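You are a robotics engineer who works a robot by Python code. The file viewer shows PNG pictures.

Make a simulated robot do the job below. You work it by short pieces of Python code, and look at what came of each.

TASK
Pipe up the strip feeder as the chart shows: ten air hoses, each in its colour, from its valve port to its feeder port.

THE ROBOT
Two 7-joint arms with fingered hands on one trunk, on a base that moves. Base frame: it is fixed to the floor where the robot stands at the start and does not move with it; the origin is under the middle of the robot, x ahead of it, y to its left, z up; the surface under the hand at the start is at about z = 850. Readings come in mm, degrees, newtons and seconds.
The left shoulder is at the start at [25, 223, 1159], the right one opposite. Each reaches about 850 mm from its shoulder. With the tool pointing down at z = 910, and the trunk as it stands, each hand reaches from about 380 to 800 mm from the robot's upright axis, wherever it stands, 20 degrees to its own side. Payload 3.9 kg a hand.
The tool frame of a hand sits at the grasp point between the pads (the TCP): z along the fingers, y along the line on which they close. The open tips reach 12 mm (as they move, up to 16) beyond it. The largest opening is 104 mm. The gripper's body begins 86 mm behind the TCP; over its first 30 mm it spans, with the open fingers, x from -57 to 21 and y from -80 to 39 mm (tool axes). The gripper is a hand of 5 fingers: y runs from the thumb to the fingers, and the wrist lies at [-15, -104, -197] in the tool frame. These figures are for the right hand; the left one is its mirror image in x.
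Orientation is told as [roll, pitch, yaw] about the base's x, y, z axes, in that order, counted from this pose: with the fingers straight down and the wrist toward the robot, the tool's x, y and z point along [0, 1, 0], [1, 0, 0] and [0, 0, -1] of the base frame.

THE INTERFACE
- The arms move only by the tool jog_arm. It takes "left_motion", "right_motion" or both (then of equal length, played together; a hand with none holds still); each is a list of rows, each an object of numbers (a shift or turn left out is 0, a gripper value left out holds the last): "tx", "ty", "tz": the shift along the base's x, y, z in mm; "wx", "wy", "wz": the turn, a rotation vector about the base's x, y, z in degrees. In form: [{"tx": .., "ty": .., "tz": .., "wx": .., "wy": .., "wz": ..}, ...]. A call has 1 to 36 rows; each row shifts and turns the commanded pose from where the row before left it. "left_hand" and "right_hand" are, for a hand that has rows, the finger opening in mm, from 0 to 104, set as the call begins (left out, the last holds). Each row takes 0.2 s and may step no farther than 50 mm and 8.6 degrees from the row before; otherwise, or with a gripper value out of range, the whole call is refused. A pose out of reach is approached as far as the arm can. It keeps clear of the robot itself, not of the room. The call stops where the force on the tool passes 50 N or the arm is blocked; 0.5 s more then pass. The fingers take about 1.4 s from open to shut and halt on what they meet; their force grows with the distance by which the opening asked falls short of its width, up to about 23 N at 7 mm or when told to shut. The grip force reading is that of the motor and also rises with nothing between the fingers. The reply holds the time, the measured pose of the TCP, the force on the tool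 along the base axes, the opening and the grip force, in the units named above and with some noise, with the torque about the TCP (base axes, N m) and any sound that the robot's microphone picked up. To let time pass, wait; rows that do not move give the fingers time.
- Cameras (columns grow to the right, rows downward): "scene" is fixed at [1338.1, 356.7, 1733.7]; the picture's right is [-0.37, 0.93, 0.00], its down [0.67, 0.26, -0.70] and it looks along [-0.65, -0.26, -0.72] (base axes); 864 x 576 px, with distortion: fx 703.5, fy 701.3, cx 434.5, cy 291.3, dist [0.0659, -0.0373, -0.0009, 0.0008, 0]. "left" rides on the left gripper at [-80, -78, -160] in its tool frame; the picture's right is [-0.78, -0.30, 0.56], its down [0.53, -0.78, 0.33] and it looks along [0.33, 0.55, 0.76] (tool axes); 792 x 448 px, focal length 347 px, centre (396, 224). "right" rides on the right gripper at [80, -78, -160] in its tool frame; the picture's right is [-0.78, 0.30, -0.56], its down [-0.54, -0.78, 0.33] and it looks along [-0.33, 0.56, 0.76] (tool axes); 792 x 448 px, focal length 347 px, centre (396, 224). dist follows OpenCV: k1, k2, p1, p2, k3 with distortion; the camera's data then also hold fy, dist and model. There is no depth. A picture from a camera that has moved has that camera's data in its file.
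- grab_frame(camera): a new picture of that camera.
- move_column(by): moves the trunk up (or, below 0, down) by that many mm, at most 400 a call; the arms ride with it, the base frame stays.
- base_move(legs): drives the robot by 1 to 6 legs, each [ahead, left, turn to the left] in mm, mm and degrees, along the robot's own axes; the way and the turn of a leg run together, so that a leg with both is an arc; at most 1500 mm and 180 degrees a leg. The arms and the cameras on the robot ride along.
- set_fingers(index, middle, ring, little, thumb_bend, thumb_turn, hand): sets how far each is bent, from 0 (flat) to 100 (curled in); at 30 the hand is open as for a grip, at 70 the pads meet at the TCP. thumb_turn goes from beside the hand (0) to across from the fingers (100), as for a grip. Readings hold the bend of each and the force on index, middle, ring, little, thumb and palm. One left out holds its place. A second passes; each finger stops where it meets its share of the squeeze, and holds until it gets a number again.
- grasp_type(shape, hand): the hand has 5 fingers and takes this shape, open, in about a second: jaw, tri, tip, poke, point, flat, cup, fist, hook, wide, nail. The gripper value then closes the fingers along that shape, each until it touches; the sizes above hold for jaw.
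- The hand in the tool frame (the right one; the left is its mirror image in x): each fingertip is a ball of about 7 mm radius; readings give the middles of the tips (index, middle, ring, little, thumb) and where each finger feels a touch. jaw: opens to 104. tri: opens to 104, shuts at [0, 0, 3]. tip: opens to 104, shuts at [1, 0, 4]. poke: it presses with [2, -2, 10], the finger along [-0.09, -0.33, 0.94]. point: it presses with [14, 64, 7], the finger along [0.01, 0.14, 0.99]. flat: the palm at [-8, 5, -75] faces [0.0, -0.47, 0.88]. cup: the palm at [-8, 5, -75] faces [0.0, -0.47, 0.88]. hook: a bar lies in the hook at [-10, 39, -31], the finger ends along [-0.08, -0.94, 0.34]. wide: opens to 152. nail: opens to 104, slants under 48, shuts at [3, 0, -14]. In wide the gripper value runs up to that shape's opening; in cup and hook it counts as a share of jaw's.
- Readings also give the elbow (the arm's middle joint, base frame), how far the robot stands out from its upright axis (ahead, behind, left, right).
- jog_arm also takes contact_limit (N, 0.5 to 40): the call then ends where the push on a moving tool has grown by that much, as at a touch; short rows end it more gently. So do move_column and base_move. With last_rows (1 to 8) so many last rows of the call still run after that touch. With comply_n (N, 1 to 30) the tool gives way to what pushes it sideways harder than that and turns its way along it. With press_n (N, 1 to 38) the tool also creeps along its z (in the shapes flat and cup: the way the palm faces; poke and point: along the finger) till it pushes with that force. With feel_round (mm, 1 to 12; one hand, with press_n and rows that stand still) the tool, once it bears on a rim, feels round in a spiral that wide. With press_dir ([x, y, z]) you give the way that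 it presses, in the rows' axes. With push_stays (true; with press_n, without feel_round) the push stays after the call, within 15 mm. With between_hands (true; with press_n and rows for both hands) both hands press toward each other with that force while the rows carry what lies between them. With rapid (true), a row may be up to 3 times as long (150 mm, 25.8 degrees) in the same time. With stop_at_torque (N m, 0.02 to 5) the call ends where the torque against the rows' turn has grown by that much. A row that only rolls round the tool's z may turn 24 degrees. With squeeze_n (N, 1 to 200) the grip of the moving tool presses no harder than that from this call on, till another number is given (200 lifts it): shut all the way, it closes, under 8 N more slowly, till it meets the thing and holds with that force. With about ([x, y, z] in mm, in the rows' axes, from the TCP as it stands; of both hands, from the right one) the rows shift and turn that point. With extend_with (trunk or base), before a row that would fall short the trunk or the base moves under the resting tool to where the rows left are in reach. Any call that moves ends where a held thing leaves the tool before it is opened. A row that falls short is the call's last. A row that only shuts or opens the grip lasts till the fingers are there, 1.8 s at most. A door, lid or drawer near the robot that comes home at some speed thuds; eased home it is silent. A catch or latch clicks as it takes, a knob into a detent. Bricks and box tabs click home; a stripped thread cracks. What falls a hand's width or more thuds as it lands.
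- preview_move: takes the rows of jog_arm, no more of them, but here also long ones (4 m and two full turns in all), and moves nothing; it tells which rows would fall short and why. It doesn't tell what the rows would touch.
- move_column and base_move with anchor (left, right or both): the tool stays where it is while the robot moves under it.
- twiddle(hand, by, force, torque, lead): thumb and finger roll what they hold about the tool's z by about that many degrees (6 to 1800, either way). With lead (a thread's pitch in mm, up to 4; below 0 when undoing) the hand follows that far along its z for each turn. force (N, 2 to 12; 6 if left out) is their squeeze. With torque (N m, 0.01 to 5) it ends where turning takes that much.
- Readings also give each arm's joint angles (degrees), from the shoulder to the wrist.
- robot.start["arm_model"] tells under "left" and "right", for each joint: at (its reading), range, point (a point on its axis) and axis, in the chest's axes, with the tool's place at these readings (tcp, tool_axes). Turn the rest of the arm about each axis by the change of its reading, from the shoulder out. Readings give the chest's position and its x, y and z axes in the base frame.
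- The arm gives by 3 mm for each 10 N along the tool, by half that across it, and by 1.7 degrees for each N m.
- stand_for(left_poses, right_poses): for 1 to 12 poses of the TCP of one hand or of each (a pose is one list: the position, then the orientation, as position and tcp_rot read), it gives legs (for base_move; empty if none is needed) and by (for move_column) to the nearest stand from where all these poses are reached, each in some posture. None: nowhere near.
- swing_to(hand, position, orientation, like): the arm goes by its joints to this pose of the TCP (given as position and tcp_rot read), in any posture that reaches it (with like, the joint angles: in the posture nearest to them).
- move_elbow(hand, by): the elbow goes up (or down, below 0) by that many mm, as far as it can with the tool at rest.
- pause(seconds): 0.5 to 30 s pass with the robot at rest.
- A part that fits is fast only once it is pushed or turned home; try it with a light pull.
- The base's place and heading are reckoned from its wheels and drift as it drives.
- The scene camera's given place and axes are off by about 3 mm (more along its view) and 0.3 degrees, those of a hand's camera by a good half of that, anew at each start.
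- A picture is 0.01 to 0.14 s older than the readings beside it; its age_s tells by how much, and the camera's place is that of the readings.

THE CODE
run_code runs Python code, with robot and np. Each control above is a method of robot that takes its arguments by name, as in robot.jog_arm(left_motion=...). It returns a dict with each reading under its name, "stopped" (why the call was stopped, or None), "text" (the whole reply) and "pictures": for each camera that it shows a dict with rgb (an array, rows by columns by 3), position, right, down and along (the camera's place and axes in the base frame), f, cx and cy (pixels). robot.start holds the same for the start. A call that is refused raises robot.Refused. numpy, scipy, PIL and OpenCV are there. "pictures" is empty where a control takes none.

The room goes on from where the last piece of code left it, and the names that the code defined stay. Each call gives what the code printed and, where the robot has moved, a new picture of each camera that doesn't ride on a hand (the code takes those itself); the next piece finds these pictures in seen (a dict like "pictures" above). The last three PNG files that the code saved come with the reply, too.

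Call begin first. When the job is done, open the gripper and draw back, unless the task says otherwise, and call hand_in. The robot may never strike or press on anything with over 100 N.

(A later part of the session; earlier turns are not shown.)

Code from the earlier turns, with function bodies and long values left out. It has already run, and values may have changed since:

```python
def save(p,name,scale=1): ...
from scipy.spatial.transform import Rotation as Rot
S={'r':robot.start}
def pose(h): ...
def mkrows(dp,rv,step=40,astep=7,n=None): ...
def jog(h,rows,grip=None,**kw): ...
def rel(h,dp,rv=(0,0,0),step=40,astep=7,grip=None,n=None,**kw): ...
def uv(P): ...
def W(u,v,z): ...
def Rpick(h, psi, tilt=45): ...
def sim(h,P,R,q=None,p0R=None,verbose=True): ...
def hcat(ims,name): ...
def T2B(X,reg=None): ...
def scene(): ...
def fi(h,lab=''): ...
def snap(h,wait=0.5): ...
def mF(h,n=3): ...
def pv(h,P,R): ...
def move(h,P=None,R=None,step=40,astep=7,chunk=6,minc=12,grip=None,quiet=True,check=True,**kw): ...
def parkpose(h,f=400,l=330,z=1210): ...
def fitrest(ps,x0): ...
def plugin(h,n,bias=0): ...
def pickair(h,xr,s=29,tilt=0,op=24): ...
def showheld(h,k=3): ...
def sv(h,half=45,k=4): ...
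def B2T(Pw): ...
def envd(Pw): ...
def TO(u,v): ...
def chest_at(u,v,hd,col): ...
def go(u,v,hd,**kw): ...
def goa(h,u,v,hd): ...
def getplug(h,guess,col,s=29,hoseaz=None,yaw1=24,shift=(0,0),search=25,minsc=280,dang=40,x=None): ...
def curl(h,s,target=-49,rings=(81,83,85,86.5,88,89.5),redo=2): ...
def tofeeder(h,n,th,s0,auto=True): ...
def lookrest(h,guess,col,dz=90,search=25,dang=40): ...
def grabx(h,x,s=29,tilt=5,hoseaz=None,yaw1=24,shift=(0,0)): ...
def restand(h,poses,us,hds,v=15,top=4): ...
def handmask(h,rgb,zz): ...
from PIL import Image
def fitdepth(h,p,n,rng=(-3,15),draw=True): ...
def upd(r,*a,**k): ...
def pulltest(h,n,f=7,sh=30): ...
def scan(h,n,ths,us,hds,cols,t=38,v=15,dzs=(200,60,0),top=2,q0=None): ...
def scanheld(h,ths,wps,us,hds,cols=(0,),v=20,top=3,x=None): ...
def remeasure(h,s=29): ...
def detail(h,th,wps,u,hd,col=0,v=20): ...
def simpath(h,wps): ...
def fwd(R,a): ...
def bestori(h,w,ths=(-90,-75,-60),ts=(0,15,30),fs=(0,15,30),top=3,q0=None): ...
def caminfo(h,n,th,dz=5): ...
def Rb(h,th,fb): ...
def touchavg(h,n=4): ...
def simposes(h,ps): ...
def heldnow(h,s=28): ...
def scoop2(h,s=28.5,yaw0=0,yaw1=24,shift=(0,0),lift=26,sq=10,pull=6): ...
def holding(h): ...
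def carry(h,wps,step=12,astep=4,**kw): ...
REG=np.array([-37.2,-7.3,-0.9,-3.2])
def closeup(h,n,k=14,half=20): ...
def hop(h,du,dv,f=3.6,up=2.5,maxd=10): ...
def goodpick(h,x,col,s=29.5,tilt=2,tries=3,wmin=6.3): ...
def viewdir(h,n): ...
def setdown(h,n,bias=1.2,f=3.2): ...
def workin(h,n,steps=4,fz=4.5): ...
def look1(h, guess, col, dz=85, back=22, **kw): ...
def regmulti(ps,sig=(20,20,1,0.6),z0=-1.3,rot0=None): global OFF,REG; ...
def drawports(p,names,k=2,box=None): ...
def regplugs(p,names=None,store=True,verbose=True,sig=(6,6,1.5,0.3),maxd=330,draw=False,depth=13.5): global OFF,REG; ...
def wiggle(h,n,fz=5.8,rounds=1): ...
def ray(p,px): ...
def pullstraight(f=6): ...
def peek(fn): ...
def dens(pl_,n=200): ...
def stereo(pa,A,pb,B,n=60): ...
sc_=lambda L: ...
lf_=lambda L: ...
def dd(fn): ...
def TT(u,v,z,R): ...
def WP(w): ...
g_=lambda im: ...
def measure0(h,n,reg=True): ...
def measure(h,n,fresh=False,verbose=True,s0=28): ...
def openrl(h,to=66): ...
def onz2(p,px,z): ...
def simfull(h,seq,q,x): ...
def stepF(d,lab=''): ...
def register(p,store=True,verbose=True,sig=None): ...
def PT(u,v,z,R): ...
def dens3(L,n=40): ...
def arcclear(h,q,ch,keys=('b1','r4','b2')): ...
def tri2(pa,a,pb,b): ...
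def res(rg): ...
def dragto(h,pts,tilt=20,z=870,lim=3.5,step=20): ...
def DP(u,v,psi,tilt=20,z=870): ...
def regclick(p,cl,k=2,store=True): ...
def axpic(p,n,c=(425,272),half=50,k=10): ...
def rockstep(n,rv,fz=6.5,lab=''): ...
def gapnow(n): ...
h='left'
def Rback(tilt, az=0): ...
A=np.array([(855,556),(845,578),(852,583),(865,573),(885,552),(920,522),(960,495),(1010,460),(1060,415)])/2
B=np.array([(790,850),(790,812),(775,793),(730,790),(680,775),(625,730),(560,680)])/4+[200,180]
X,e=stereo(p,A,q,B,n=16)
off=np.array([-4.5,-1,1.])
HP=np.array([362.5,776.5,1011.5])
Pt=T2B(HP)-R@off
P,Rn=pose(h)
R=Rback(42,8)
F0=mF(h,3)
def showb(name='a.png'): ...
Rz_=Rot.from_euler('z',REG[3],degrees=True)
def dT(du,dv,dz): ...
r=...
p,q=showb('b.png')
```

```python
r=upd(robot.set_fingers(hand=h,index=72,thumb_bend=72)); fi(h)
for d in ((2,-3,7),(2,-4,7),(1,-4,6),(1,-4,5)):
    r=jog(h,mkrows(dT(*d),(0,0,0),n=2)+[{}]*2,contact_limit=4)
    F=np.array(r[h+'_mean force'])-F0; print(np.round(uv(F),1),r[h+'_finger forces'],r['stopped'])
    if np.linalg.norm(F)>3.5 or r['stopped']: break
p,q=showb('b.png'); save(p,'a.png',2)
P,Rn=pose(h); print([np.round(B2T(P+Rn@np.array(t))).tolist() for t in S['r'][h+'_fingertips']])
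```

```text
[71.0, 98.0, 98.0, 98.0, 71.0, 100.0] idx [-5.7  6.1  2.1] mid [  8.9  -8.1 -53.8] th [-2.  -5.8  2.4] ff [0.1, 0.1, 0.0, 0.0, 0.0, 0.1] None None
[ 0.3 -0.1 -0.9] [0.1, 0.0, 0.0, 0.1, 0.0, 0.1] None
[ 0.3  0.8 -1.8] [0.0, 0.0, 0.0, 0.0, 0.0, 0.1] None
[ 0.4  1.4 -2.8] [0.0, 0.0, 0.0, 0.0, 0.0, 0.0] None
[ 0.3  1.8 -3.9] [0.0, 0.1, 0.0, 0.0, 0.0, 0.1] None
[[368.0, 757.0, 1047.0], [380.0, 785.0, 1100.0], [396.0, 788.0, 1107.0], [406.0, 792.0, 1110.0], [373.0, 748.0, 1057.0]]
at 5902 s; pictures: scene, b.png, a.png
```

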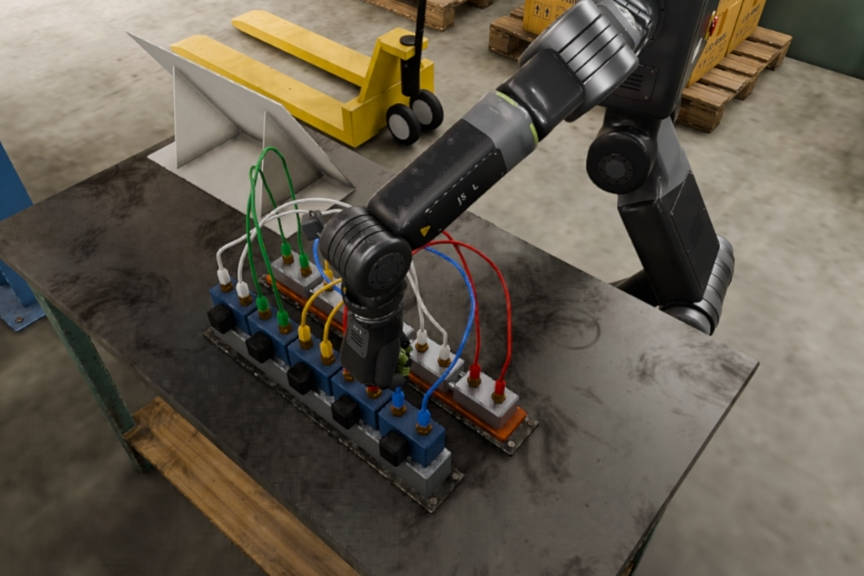

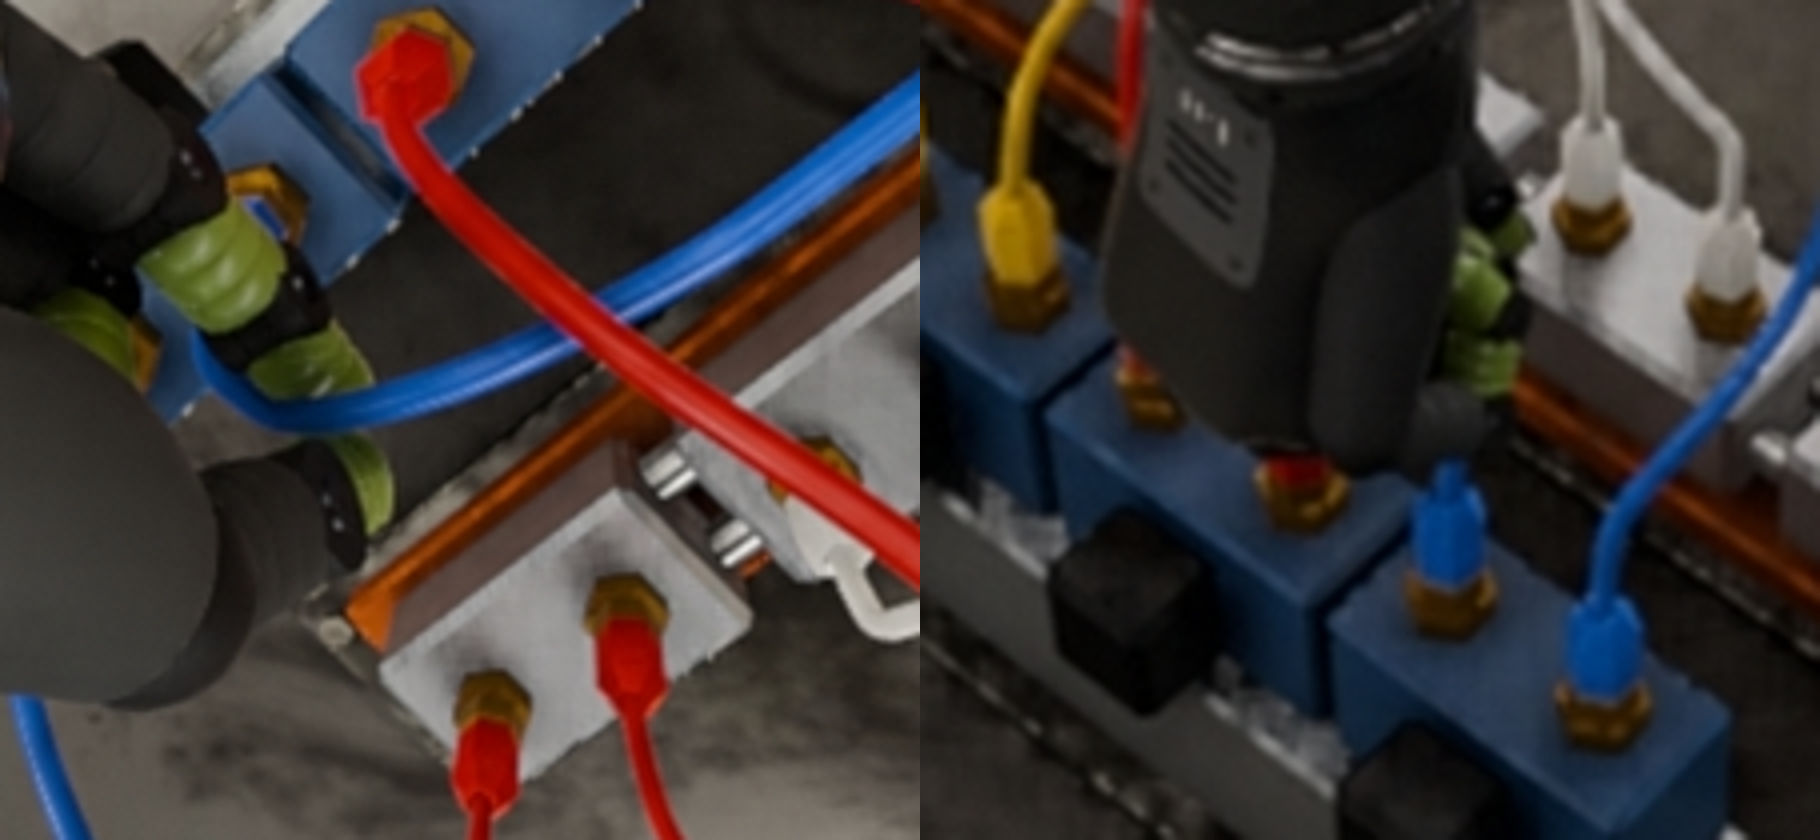

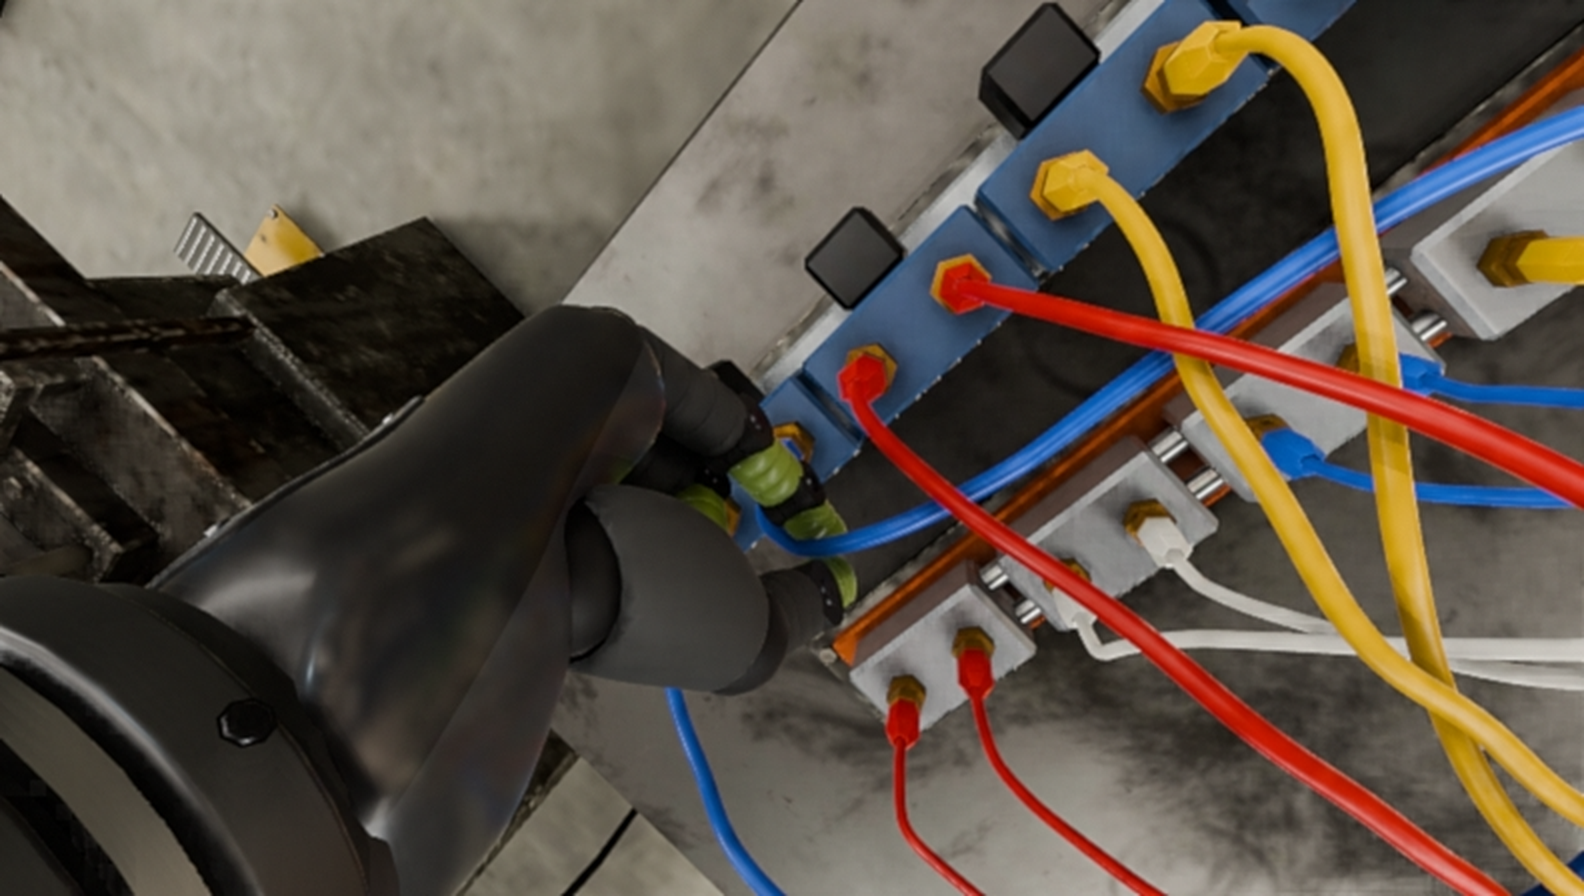

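```python
r=upd(robot.set_fingers(hand=h,index=62,thumb_bend=62)); fi(h); print(np.round(uv(mF(h,3)-F0),1))
p,q=showb('b.png')
P,Rn=pose(h)
for d in (dT(0,8,-3),-Rn[:,2]*10+dT(0,4,-3),-Rn[:,2]*12+dT(0,4,-3),-Rn[:,2]*15):
    r=jog(h,mkrows(d,(0,0,0),n=3)+[{}]*2,contact_limit=3)
    F=np.array(r[h+'_mean force'])-F0; print(np.round(uv(F),1),r[h+'_finger forces'],r['stopped'])
    if np.linalg.norm(F)>3.5 or r['stopped']: break
p,q=showb('c.png'); save(p,'a.png',2)
P,Rn=pose(h); print([np.round(B2T(P+Rn@np.array(t))).tolist() for t in S['r'][h+'_fingertips']])
```

```text
[62.0, 98.0, 98.0, 98.0, 62.0, 100.0] idx [-6.5 17.7  4.4] mid [  8.9  -8.1 -53.8] th [ -2.9 -19.3   3.2] ff [0.0, 0.1, 0.0, 0.0, 0.0, 0.0] None None
[-0.3  0.   0.2]
[-0.3  0.2 -0.2] [0.0, 0.1, 0.0, 0.0, 0.0, 0.1] None
[ 0.1 -0.5 -1.1] [0.1, 0.1, 0.0, 0.0, 0.0, 0.0] None
[-0.2  0.6  0.4] [0.0, 0.1, 0.0, 0.0, 0.0, 0.0] None
[0.2 0.2 0.3] [0.0, 0.0, 0.0, 0.0, 0.0, 0.0] None
[[361.0, 805.0, 1057.0], [374.0, 826.0, 1118.0], [390.0, 830.0, 1125.0], [399.0, 834.0, 1128.0], [369.0, 779.0, 1083.0]]
at 5914 s; pictures: scene, b.png, c.png, a.png
```

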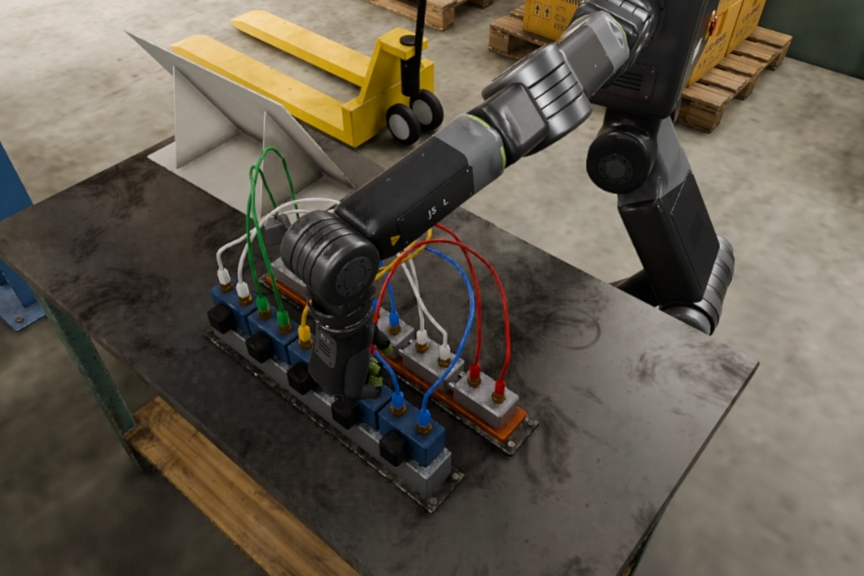

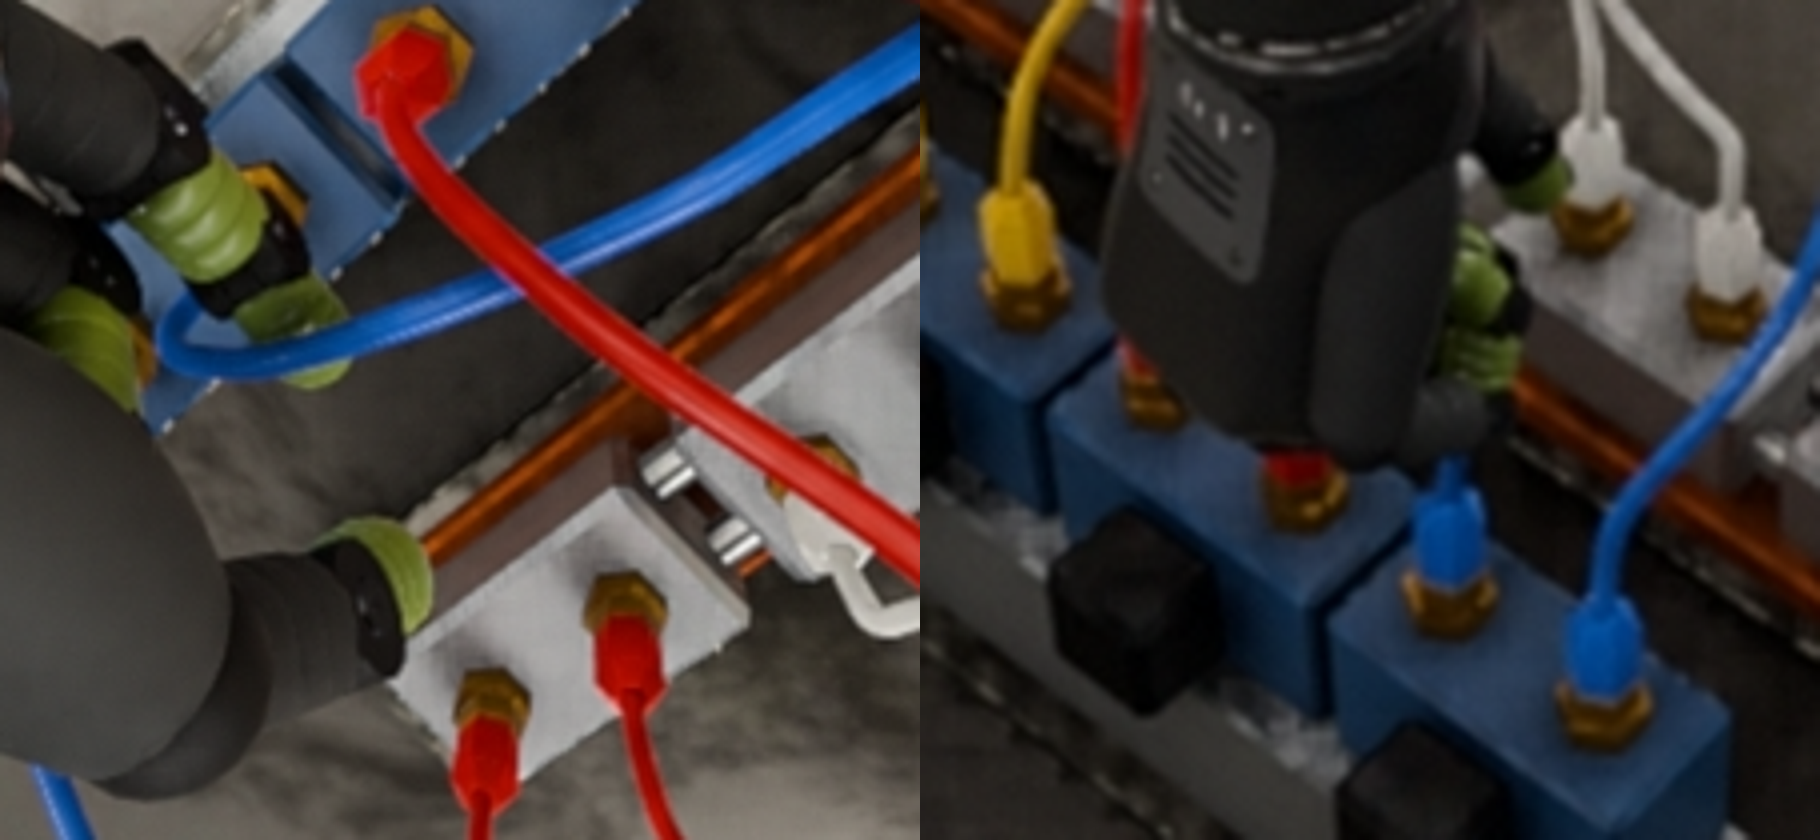

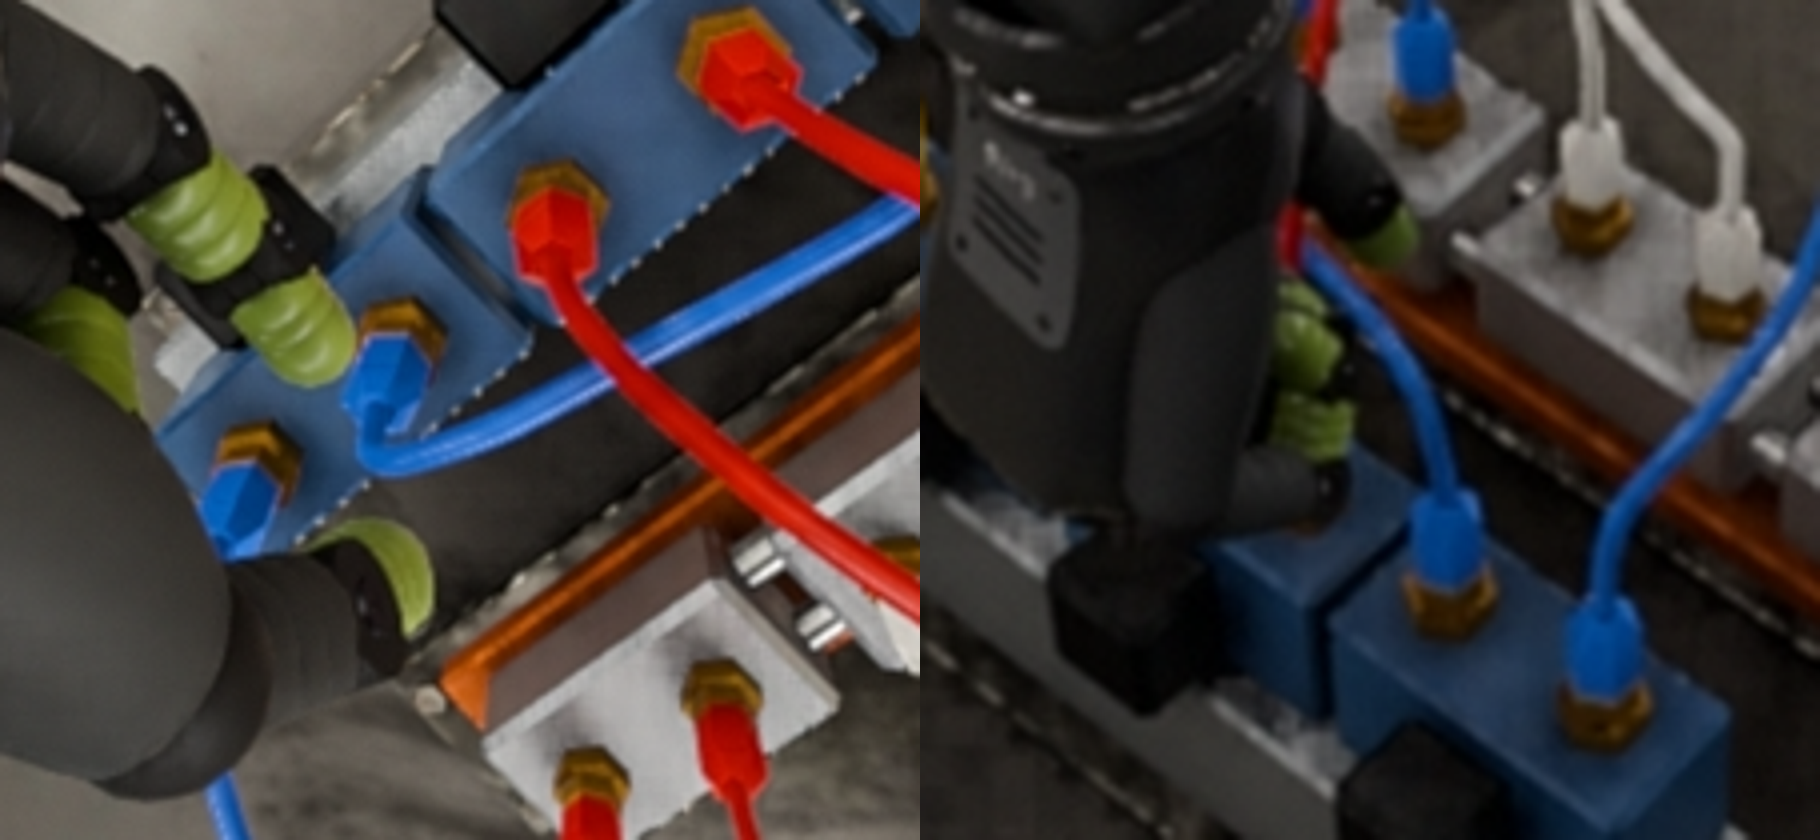

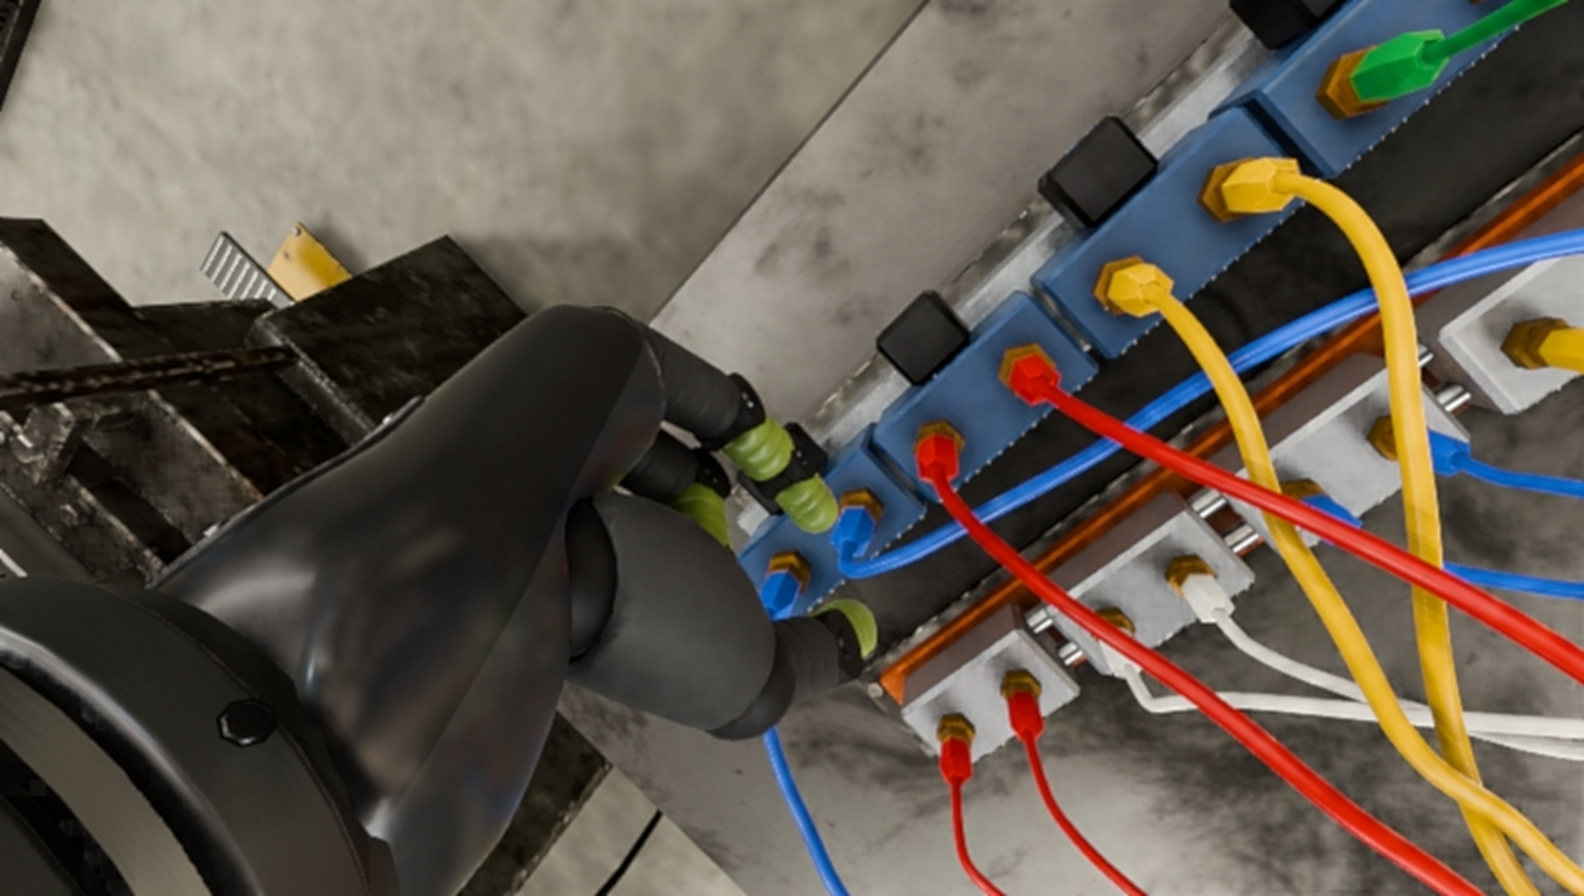

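```python
move(h,T2B([356,803,1095]),Rback(40,8),step=10,contact_limit=5)
R1=Rback(22,15)
sim(h,T2B([352,800,1170]),R1)
move(h,T2B([352,800,1170]),R1,step=12,astep=4,contact_limit=5)
R2=fwd(Rpick(h,118,22),15)
sim(h,W(*TO(330,775),1265),R2); print(pv(h,W(*TO(330,775),1265),R2))
p=snap(h); regplugs(p); save(p,'a.png',2)
print(S['r'][h+'_joint angles'],np.round(B2T(S['r'][h+'_elbow'])),S['r'][h+'_force'])
```

```text
sim err 0 marg 24 (221, 'palm', 'valves') [ 37. 123. -60.  62. 119. -73.   8.]
sim err 0 marg 11 (283, 'palm', 'valves') [ 17. 136. -41.  88.  83. -87.  84.]
(True, 'every row is in reach')
regplugs [-72.8 -30.   -0.2  -5.8] {'6': 203, '7': 213, '8': 184, '9': 183, 'G': 230} {}
[26.8, 126.4, -63.0, 62.6, 131.4, -66.8, 3.9] [ 453.  486. 1421.] [0.0, 0.4, 0.1]
at 5922 s; pictures: scene, a.png
```

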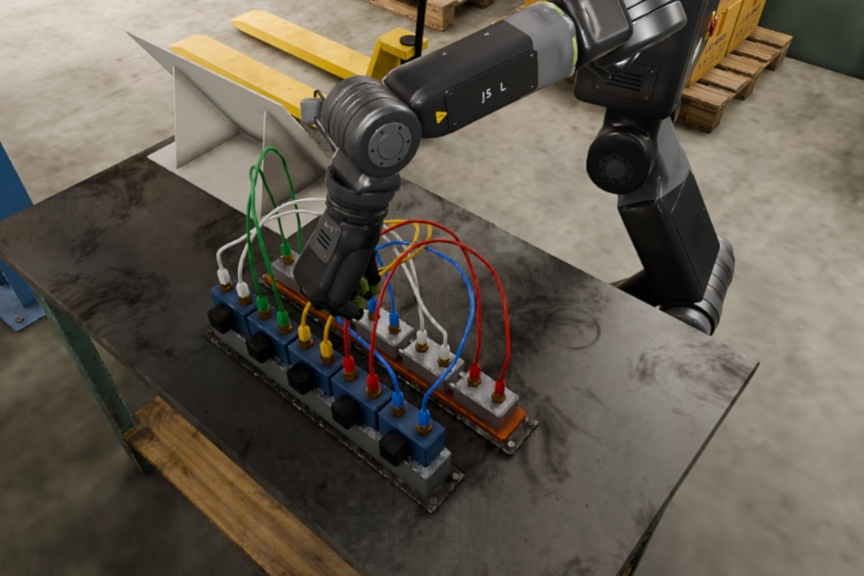

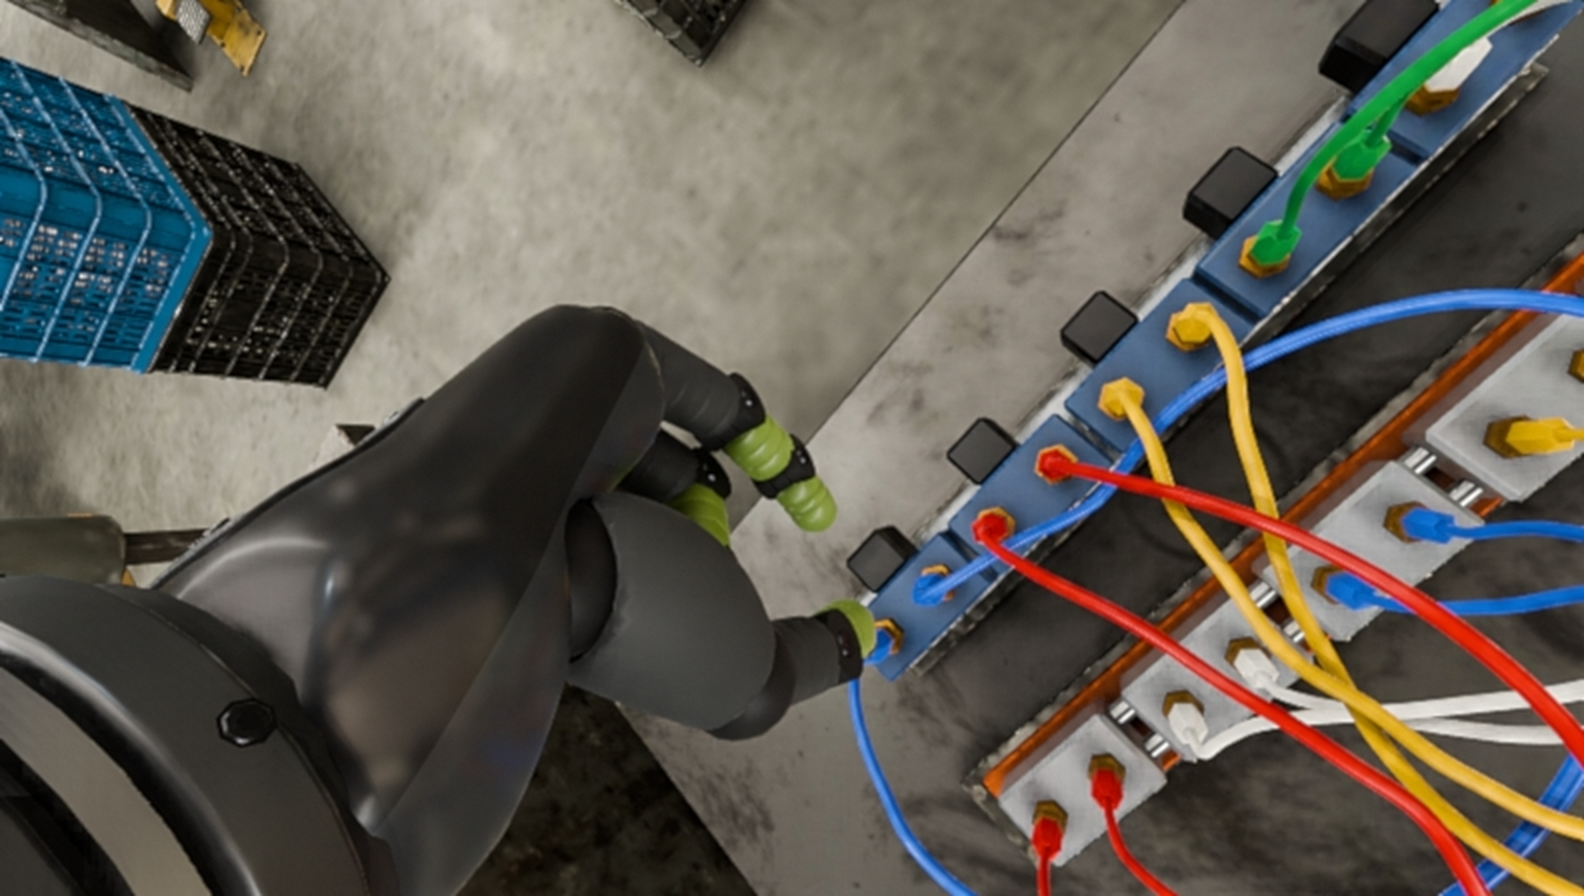

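```python
move(h,T2B([350,795,1240]),R1,step=15,contact_limit=6)
move(h,W(*TO(330,775),1265),R2,step=15,astep=5,contact_limit=8)
upd(robot.grasp_type(shape='nail',hand=h))
p=snap(h); regplugs(p,maxd=600); save(p,'a.png',2)
print(S['r'][h+'_joint angles'],np.round(B2T(S['r'][h+'_elbow'])),S['r'][h+'_force'])
q=scene(); Image.fromarray(q['rgb']).crop((190,130,560,470)).resize((1480,1360),Image.LANCZOS).save('b.png')
pH1=p
```

```text
regplugs [-69.8 -30.3  -0.3  -5.6] {'1': 159, '2': 177, '3': 220, '4': 221, '5': 198} {}
[17.7, 134.7, -40.3, 87.6, 81.7, -88.8, 84.1] [ 420.  458. 1472.] [0.6, -0.4, 0.6]
at 5936 s; pictures: scene, a.png, b.png
```

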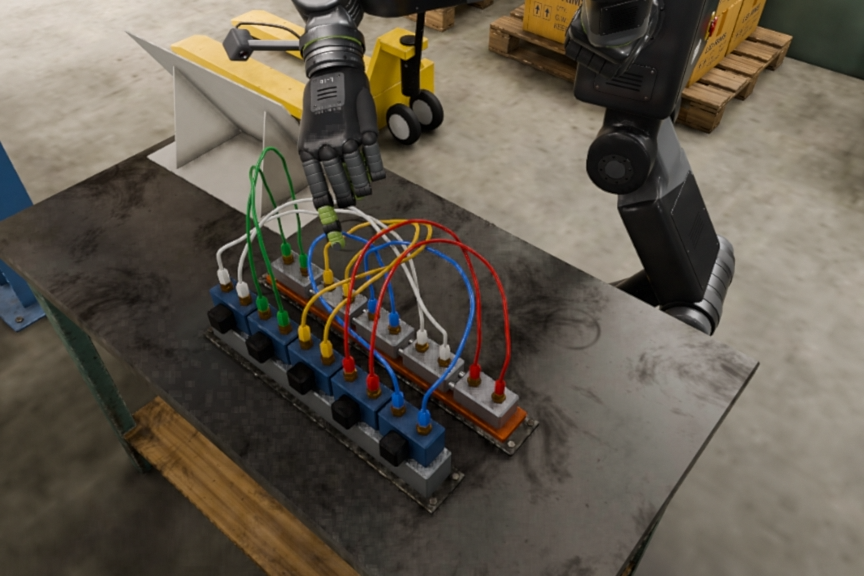

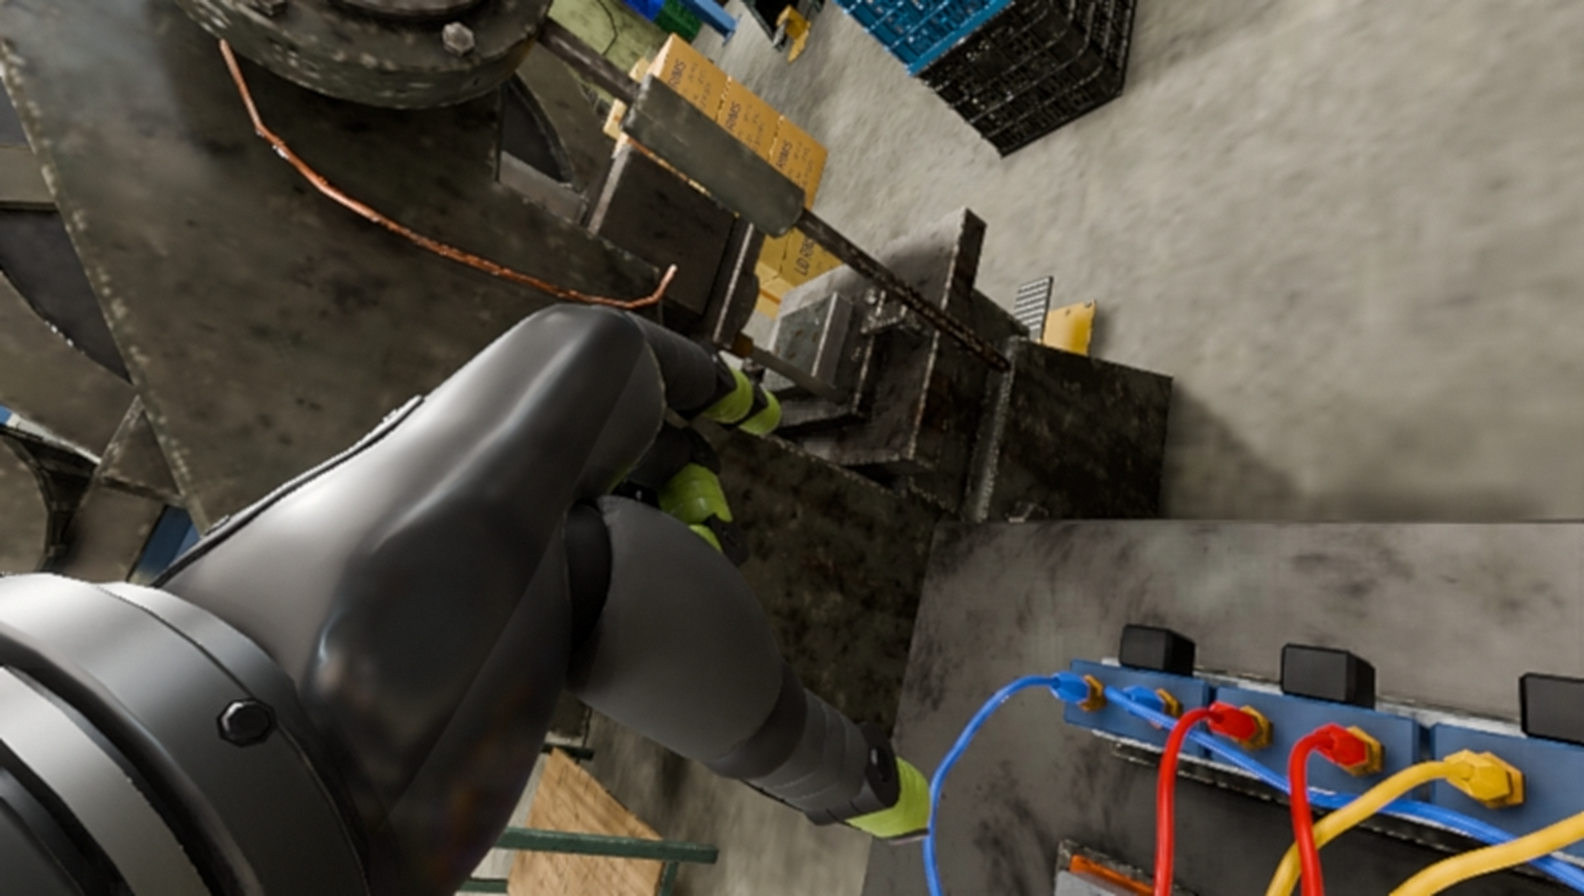

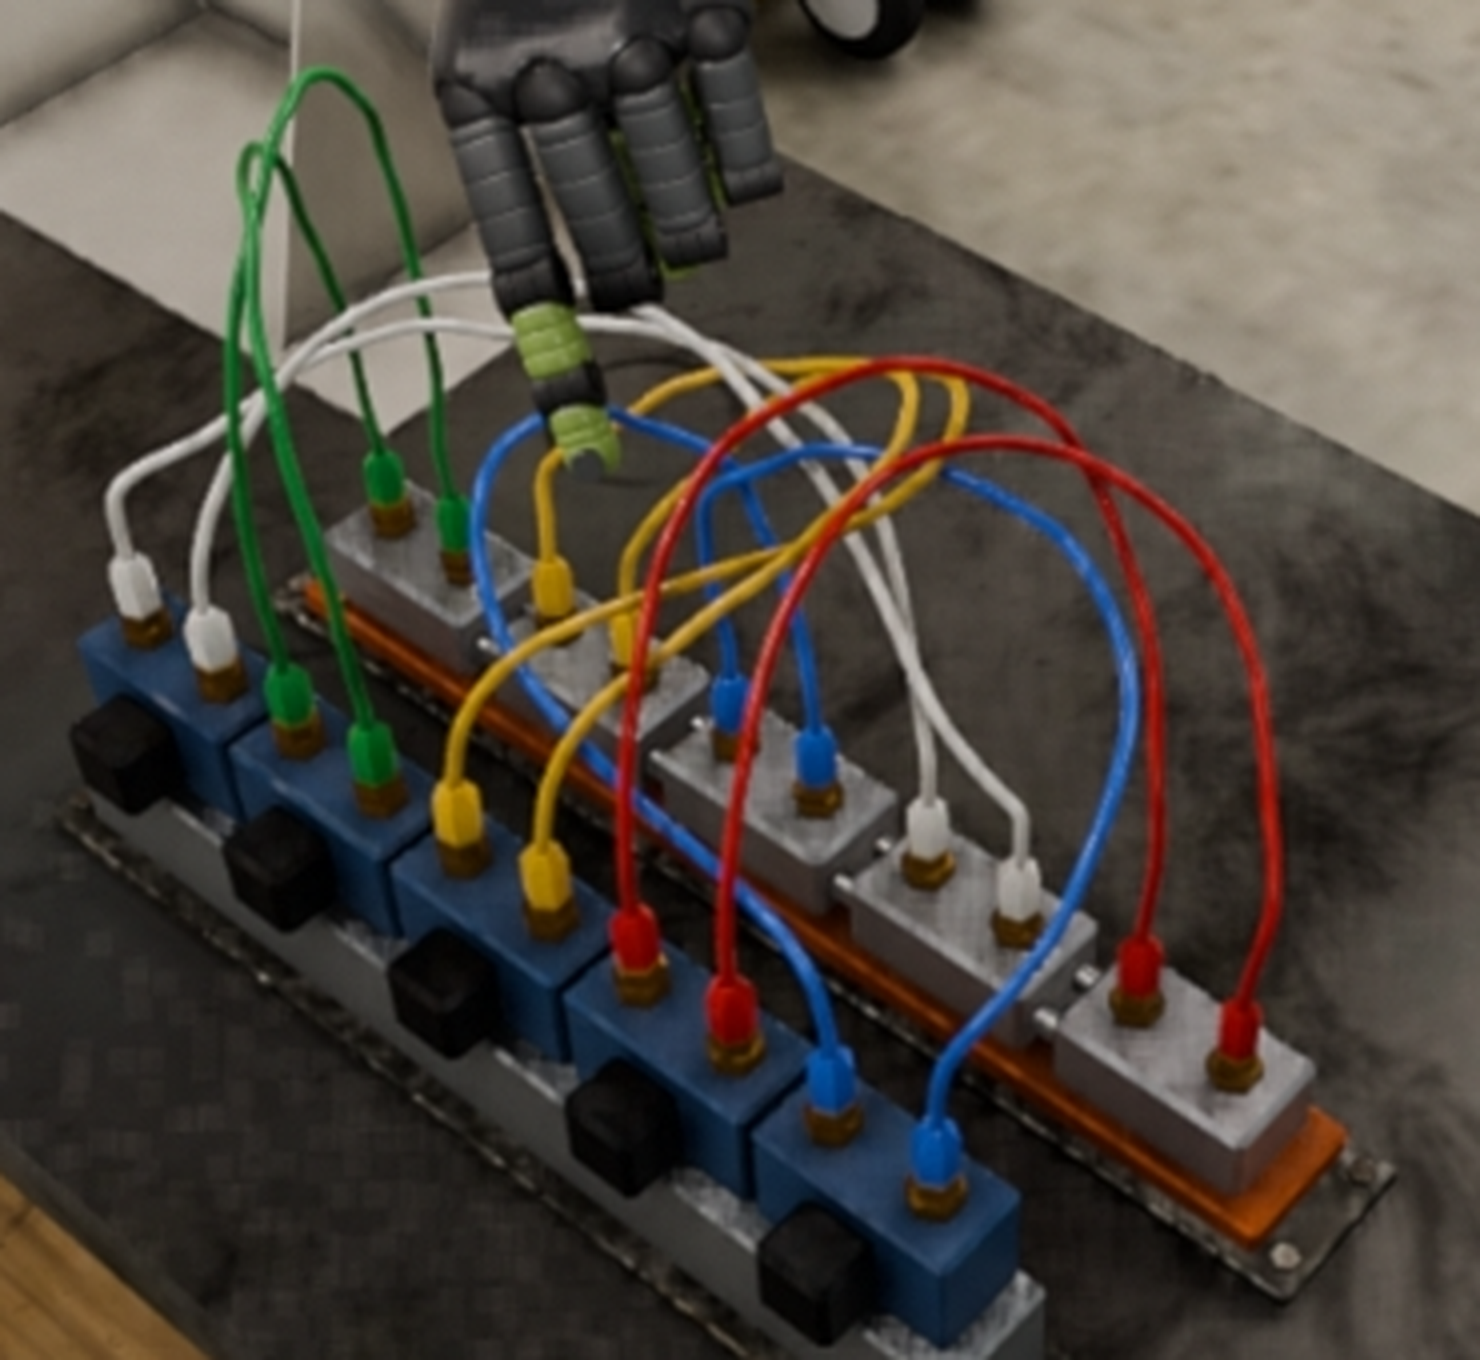

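```python
P,Rn=pose(h); print([np.round(B2T(P+Rn@np.array(t))).tolist() for t in S['r'][h+'_fingertips']])
go(190,-230,-70)
print(S['r']['stopped'],np.round(B2T(pose(h)[0])))
goa(h,260,-260,-25)
print(S['r']['stopped'],np.round(B2T(pose(h)[0])),S['r'][h+'_joint angles'])
q=scene(); Image.fromarray(q['rgb']).crop((190,130,560,470)).resize((1480,1360),Image.LANCZOS).save('b.png')
```

```text
[[359.0, 824.0, 1278.0], [315.0, 767.0, 1312.0], [323.0, 753.0, 1324.0], [329.0, 747.0, 1332.0], [294.0, 730.0, 1250.0]]
drive clearance (272, 'left', 'tcp', 'valves') (272, 'left', 'tcp', 'valves')
base u,v [ 215.3 -265.7] head -93.8
None [ 330.  516. 1266.]
base u,v [ 280.6 -280.6] head -69.7
None [ 330.  515. 1265.] [-44.2, 146.9, 16.3, 52.9, 92.7, -89.8, 78.1]
at 5947 s; pictures: scene, b.png
```

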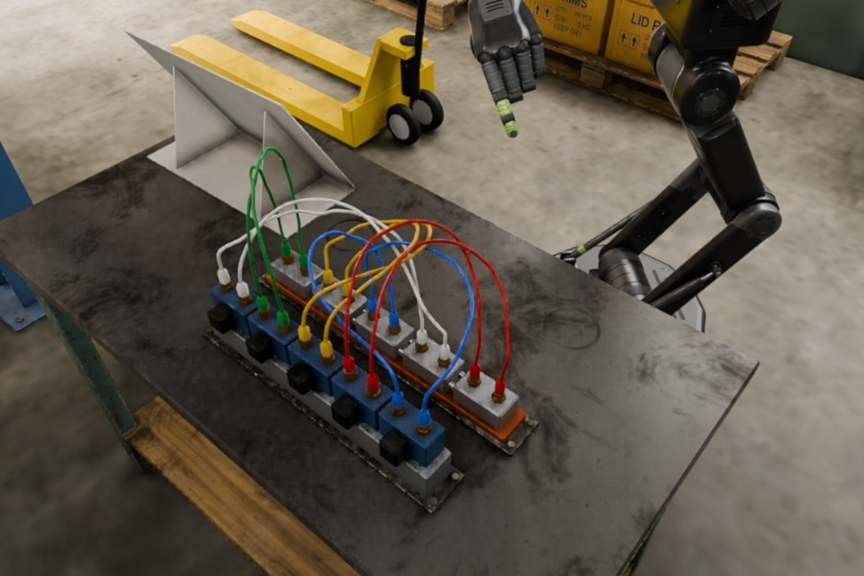

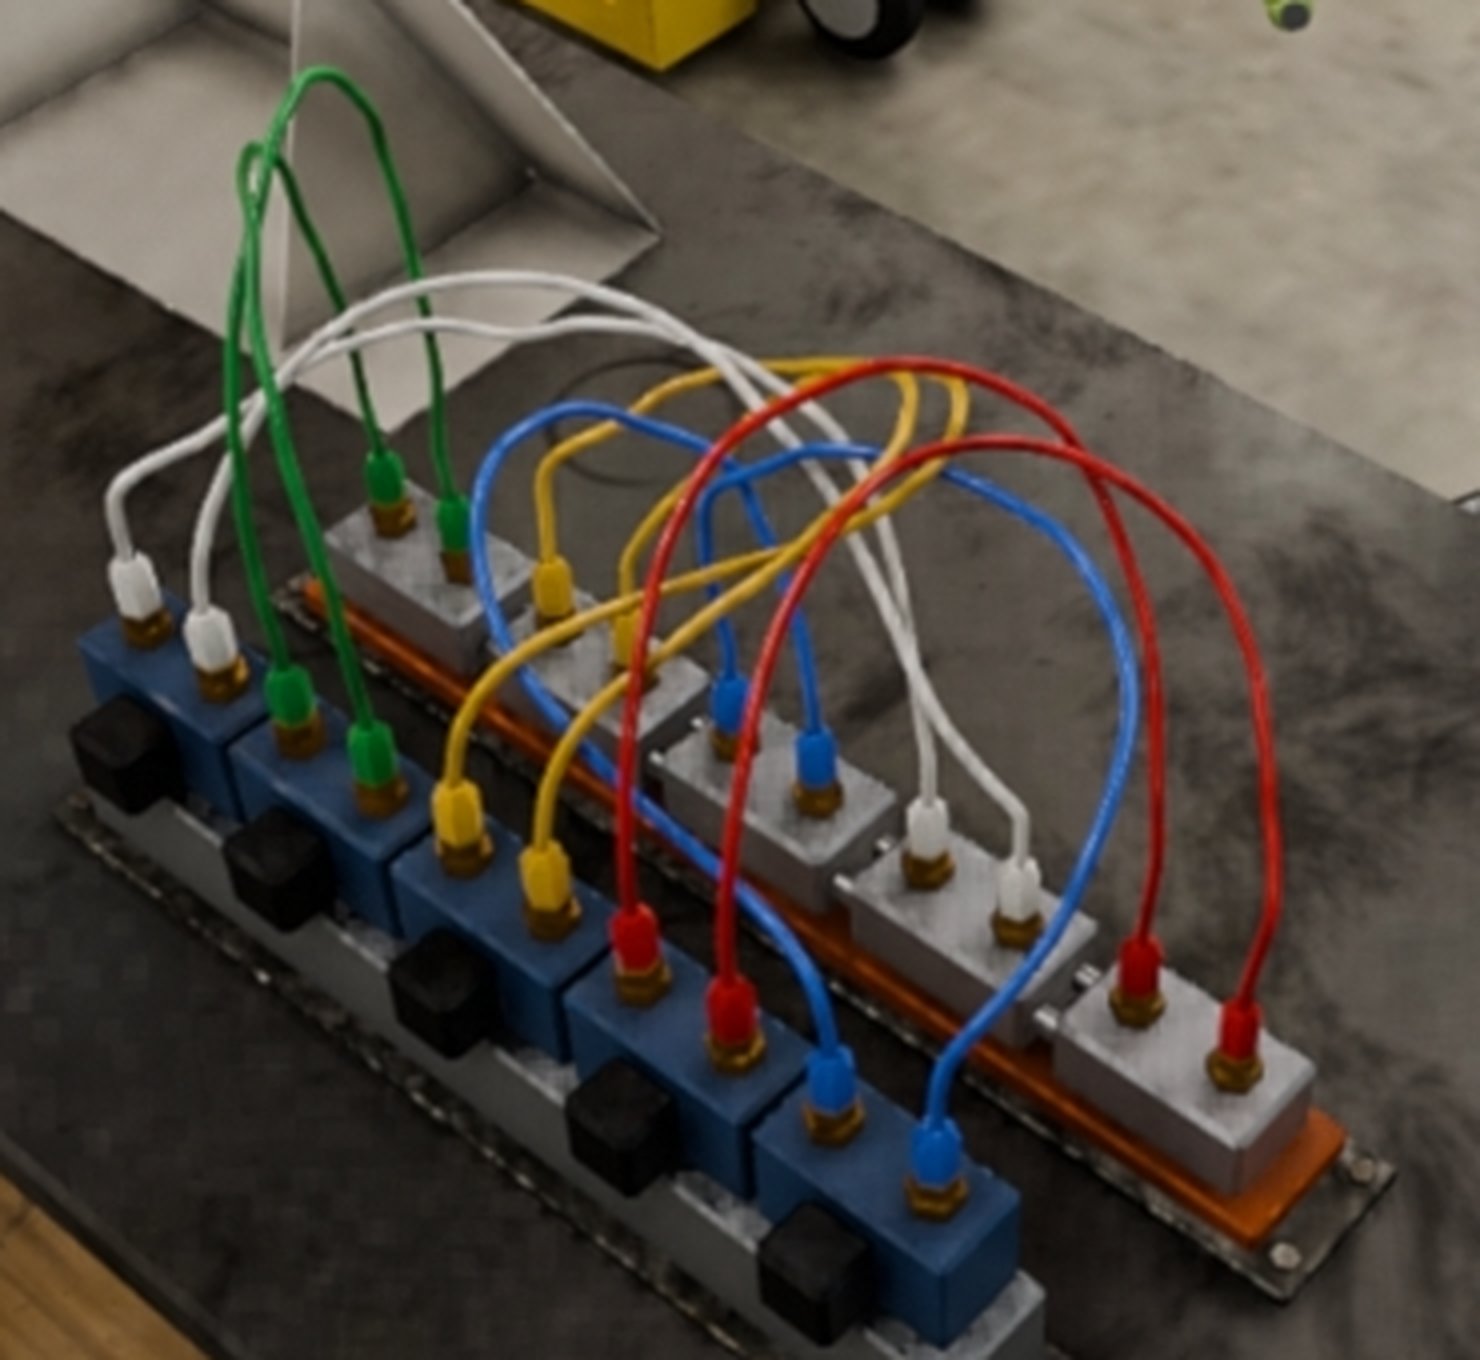

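```python
Pp,Rp=parkpose(h,z=1290)
sim(h,Pp,Rp); print(pv(h,Pp,Rp), np.round(B2T(Pp)))
move(h,Pp,Rp,step=25,astep=5)
r=upd(robot.move_column(by=-95)); print(r['stopped'],np.round(B2T(pose(h)[0])),r[h+'_joint angles'],np.round(B2T(pose('right')[0])))
pl=snap('left'); pr=snap('right'); save(pl,'a.png',1.5); save(pr,'b.png',1.5)
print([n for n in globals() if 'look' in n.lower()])
```

```text
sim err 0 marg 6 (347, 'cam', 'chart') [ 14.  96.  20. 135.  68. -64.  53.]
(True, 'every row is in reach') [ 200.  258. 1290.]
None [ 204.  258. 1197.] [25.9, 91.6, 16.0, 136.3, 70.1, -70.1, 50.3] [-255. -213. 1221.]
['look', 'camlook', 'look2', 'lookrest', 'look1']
at 5960 s; pictures: scene, a.png, b.png
```

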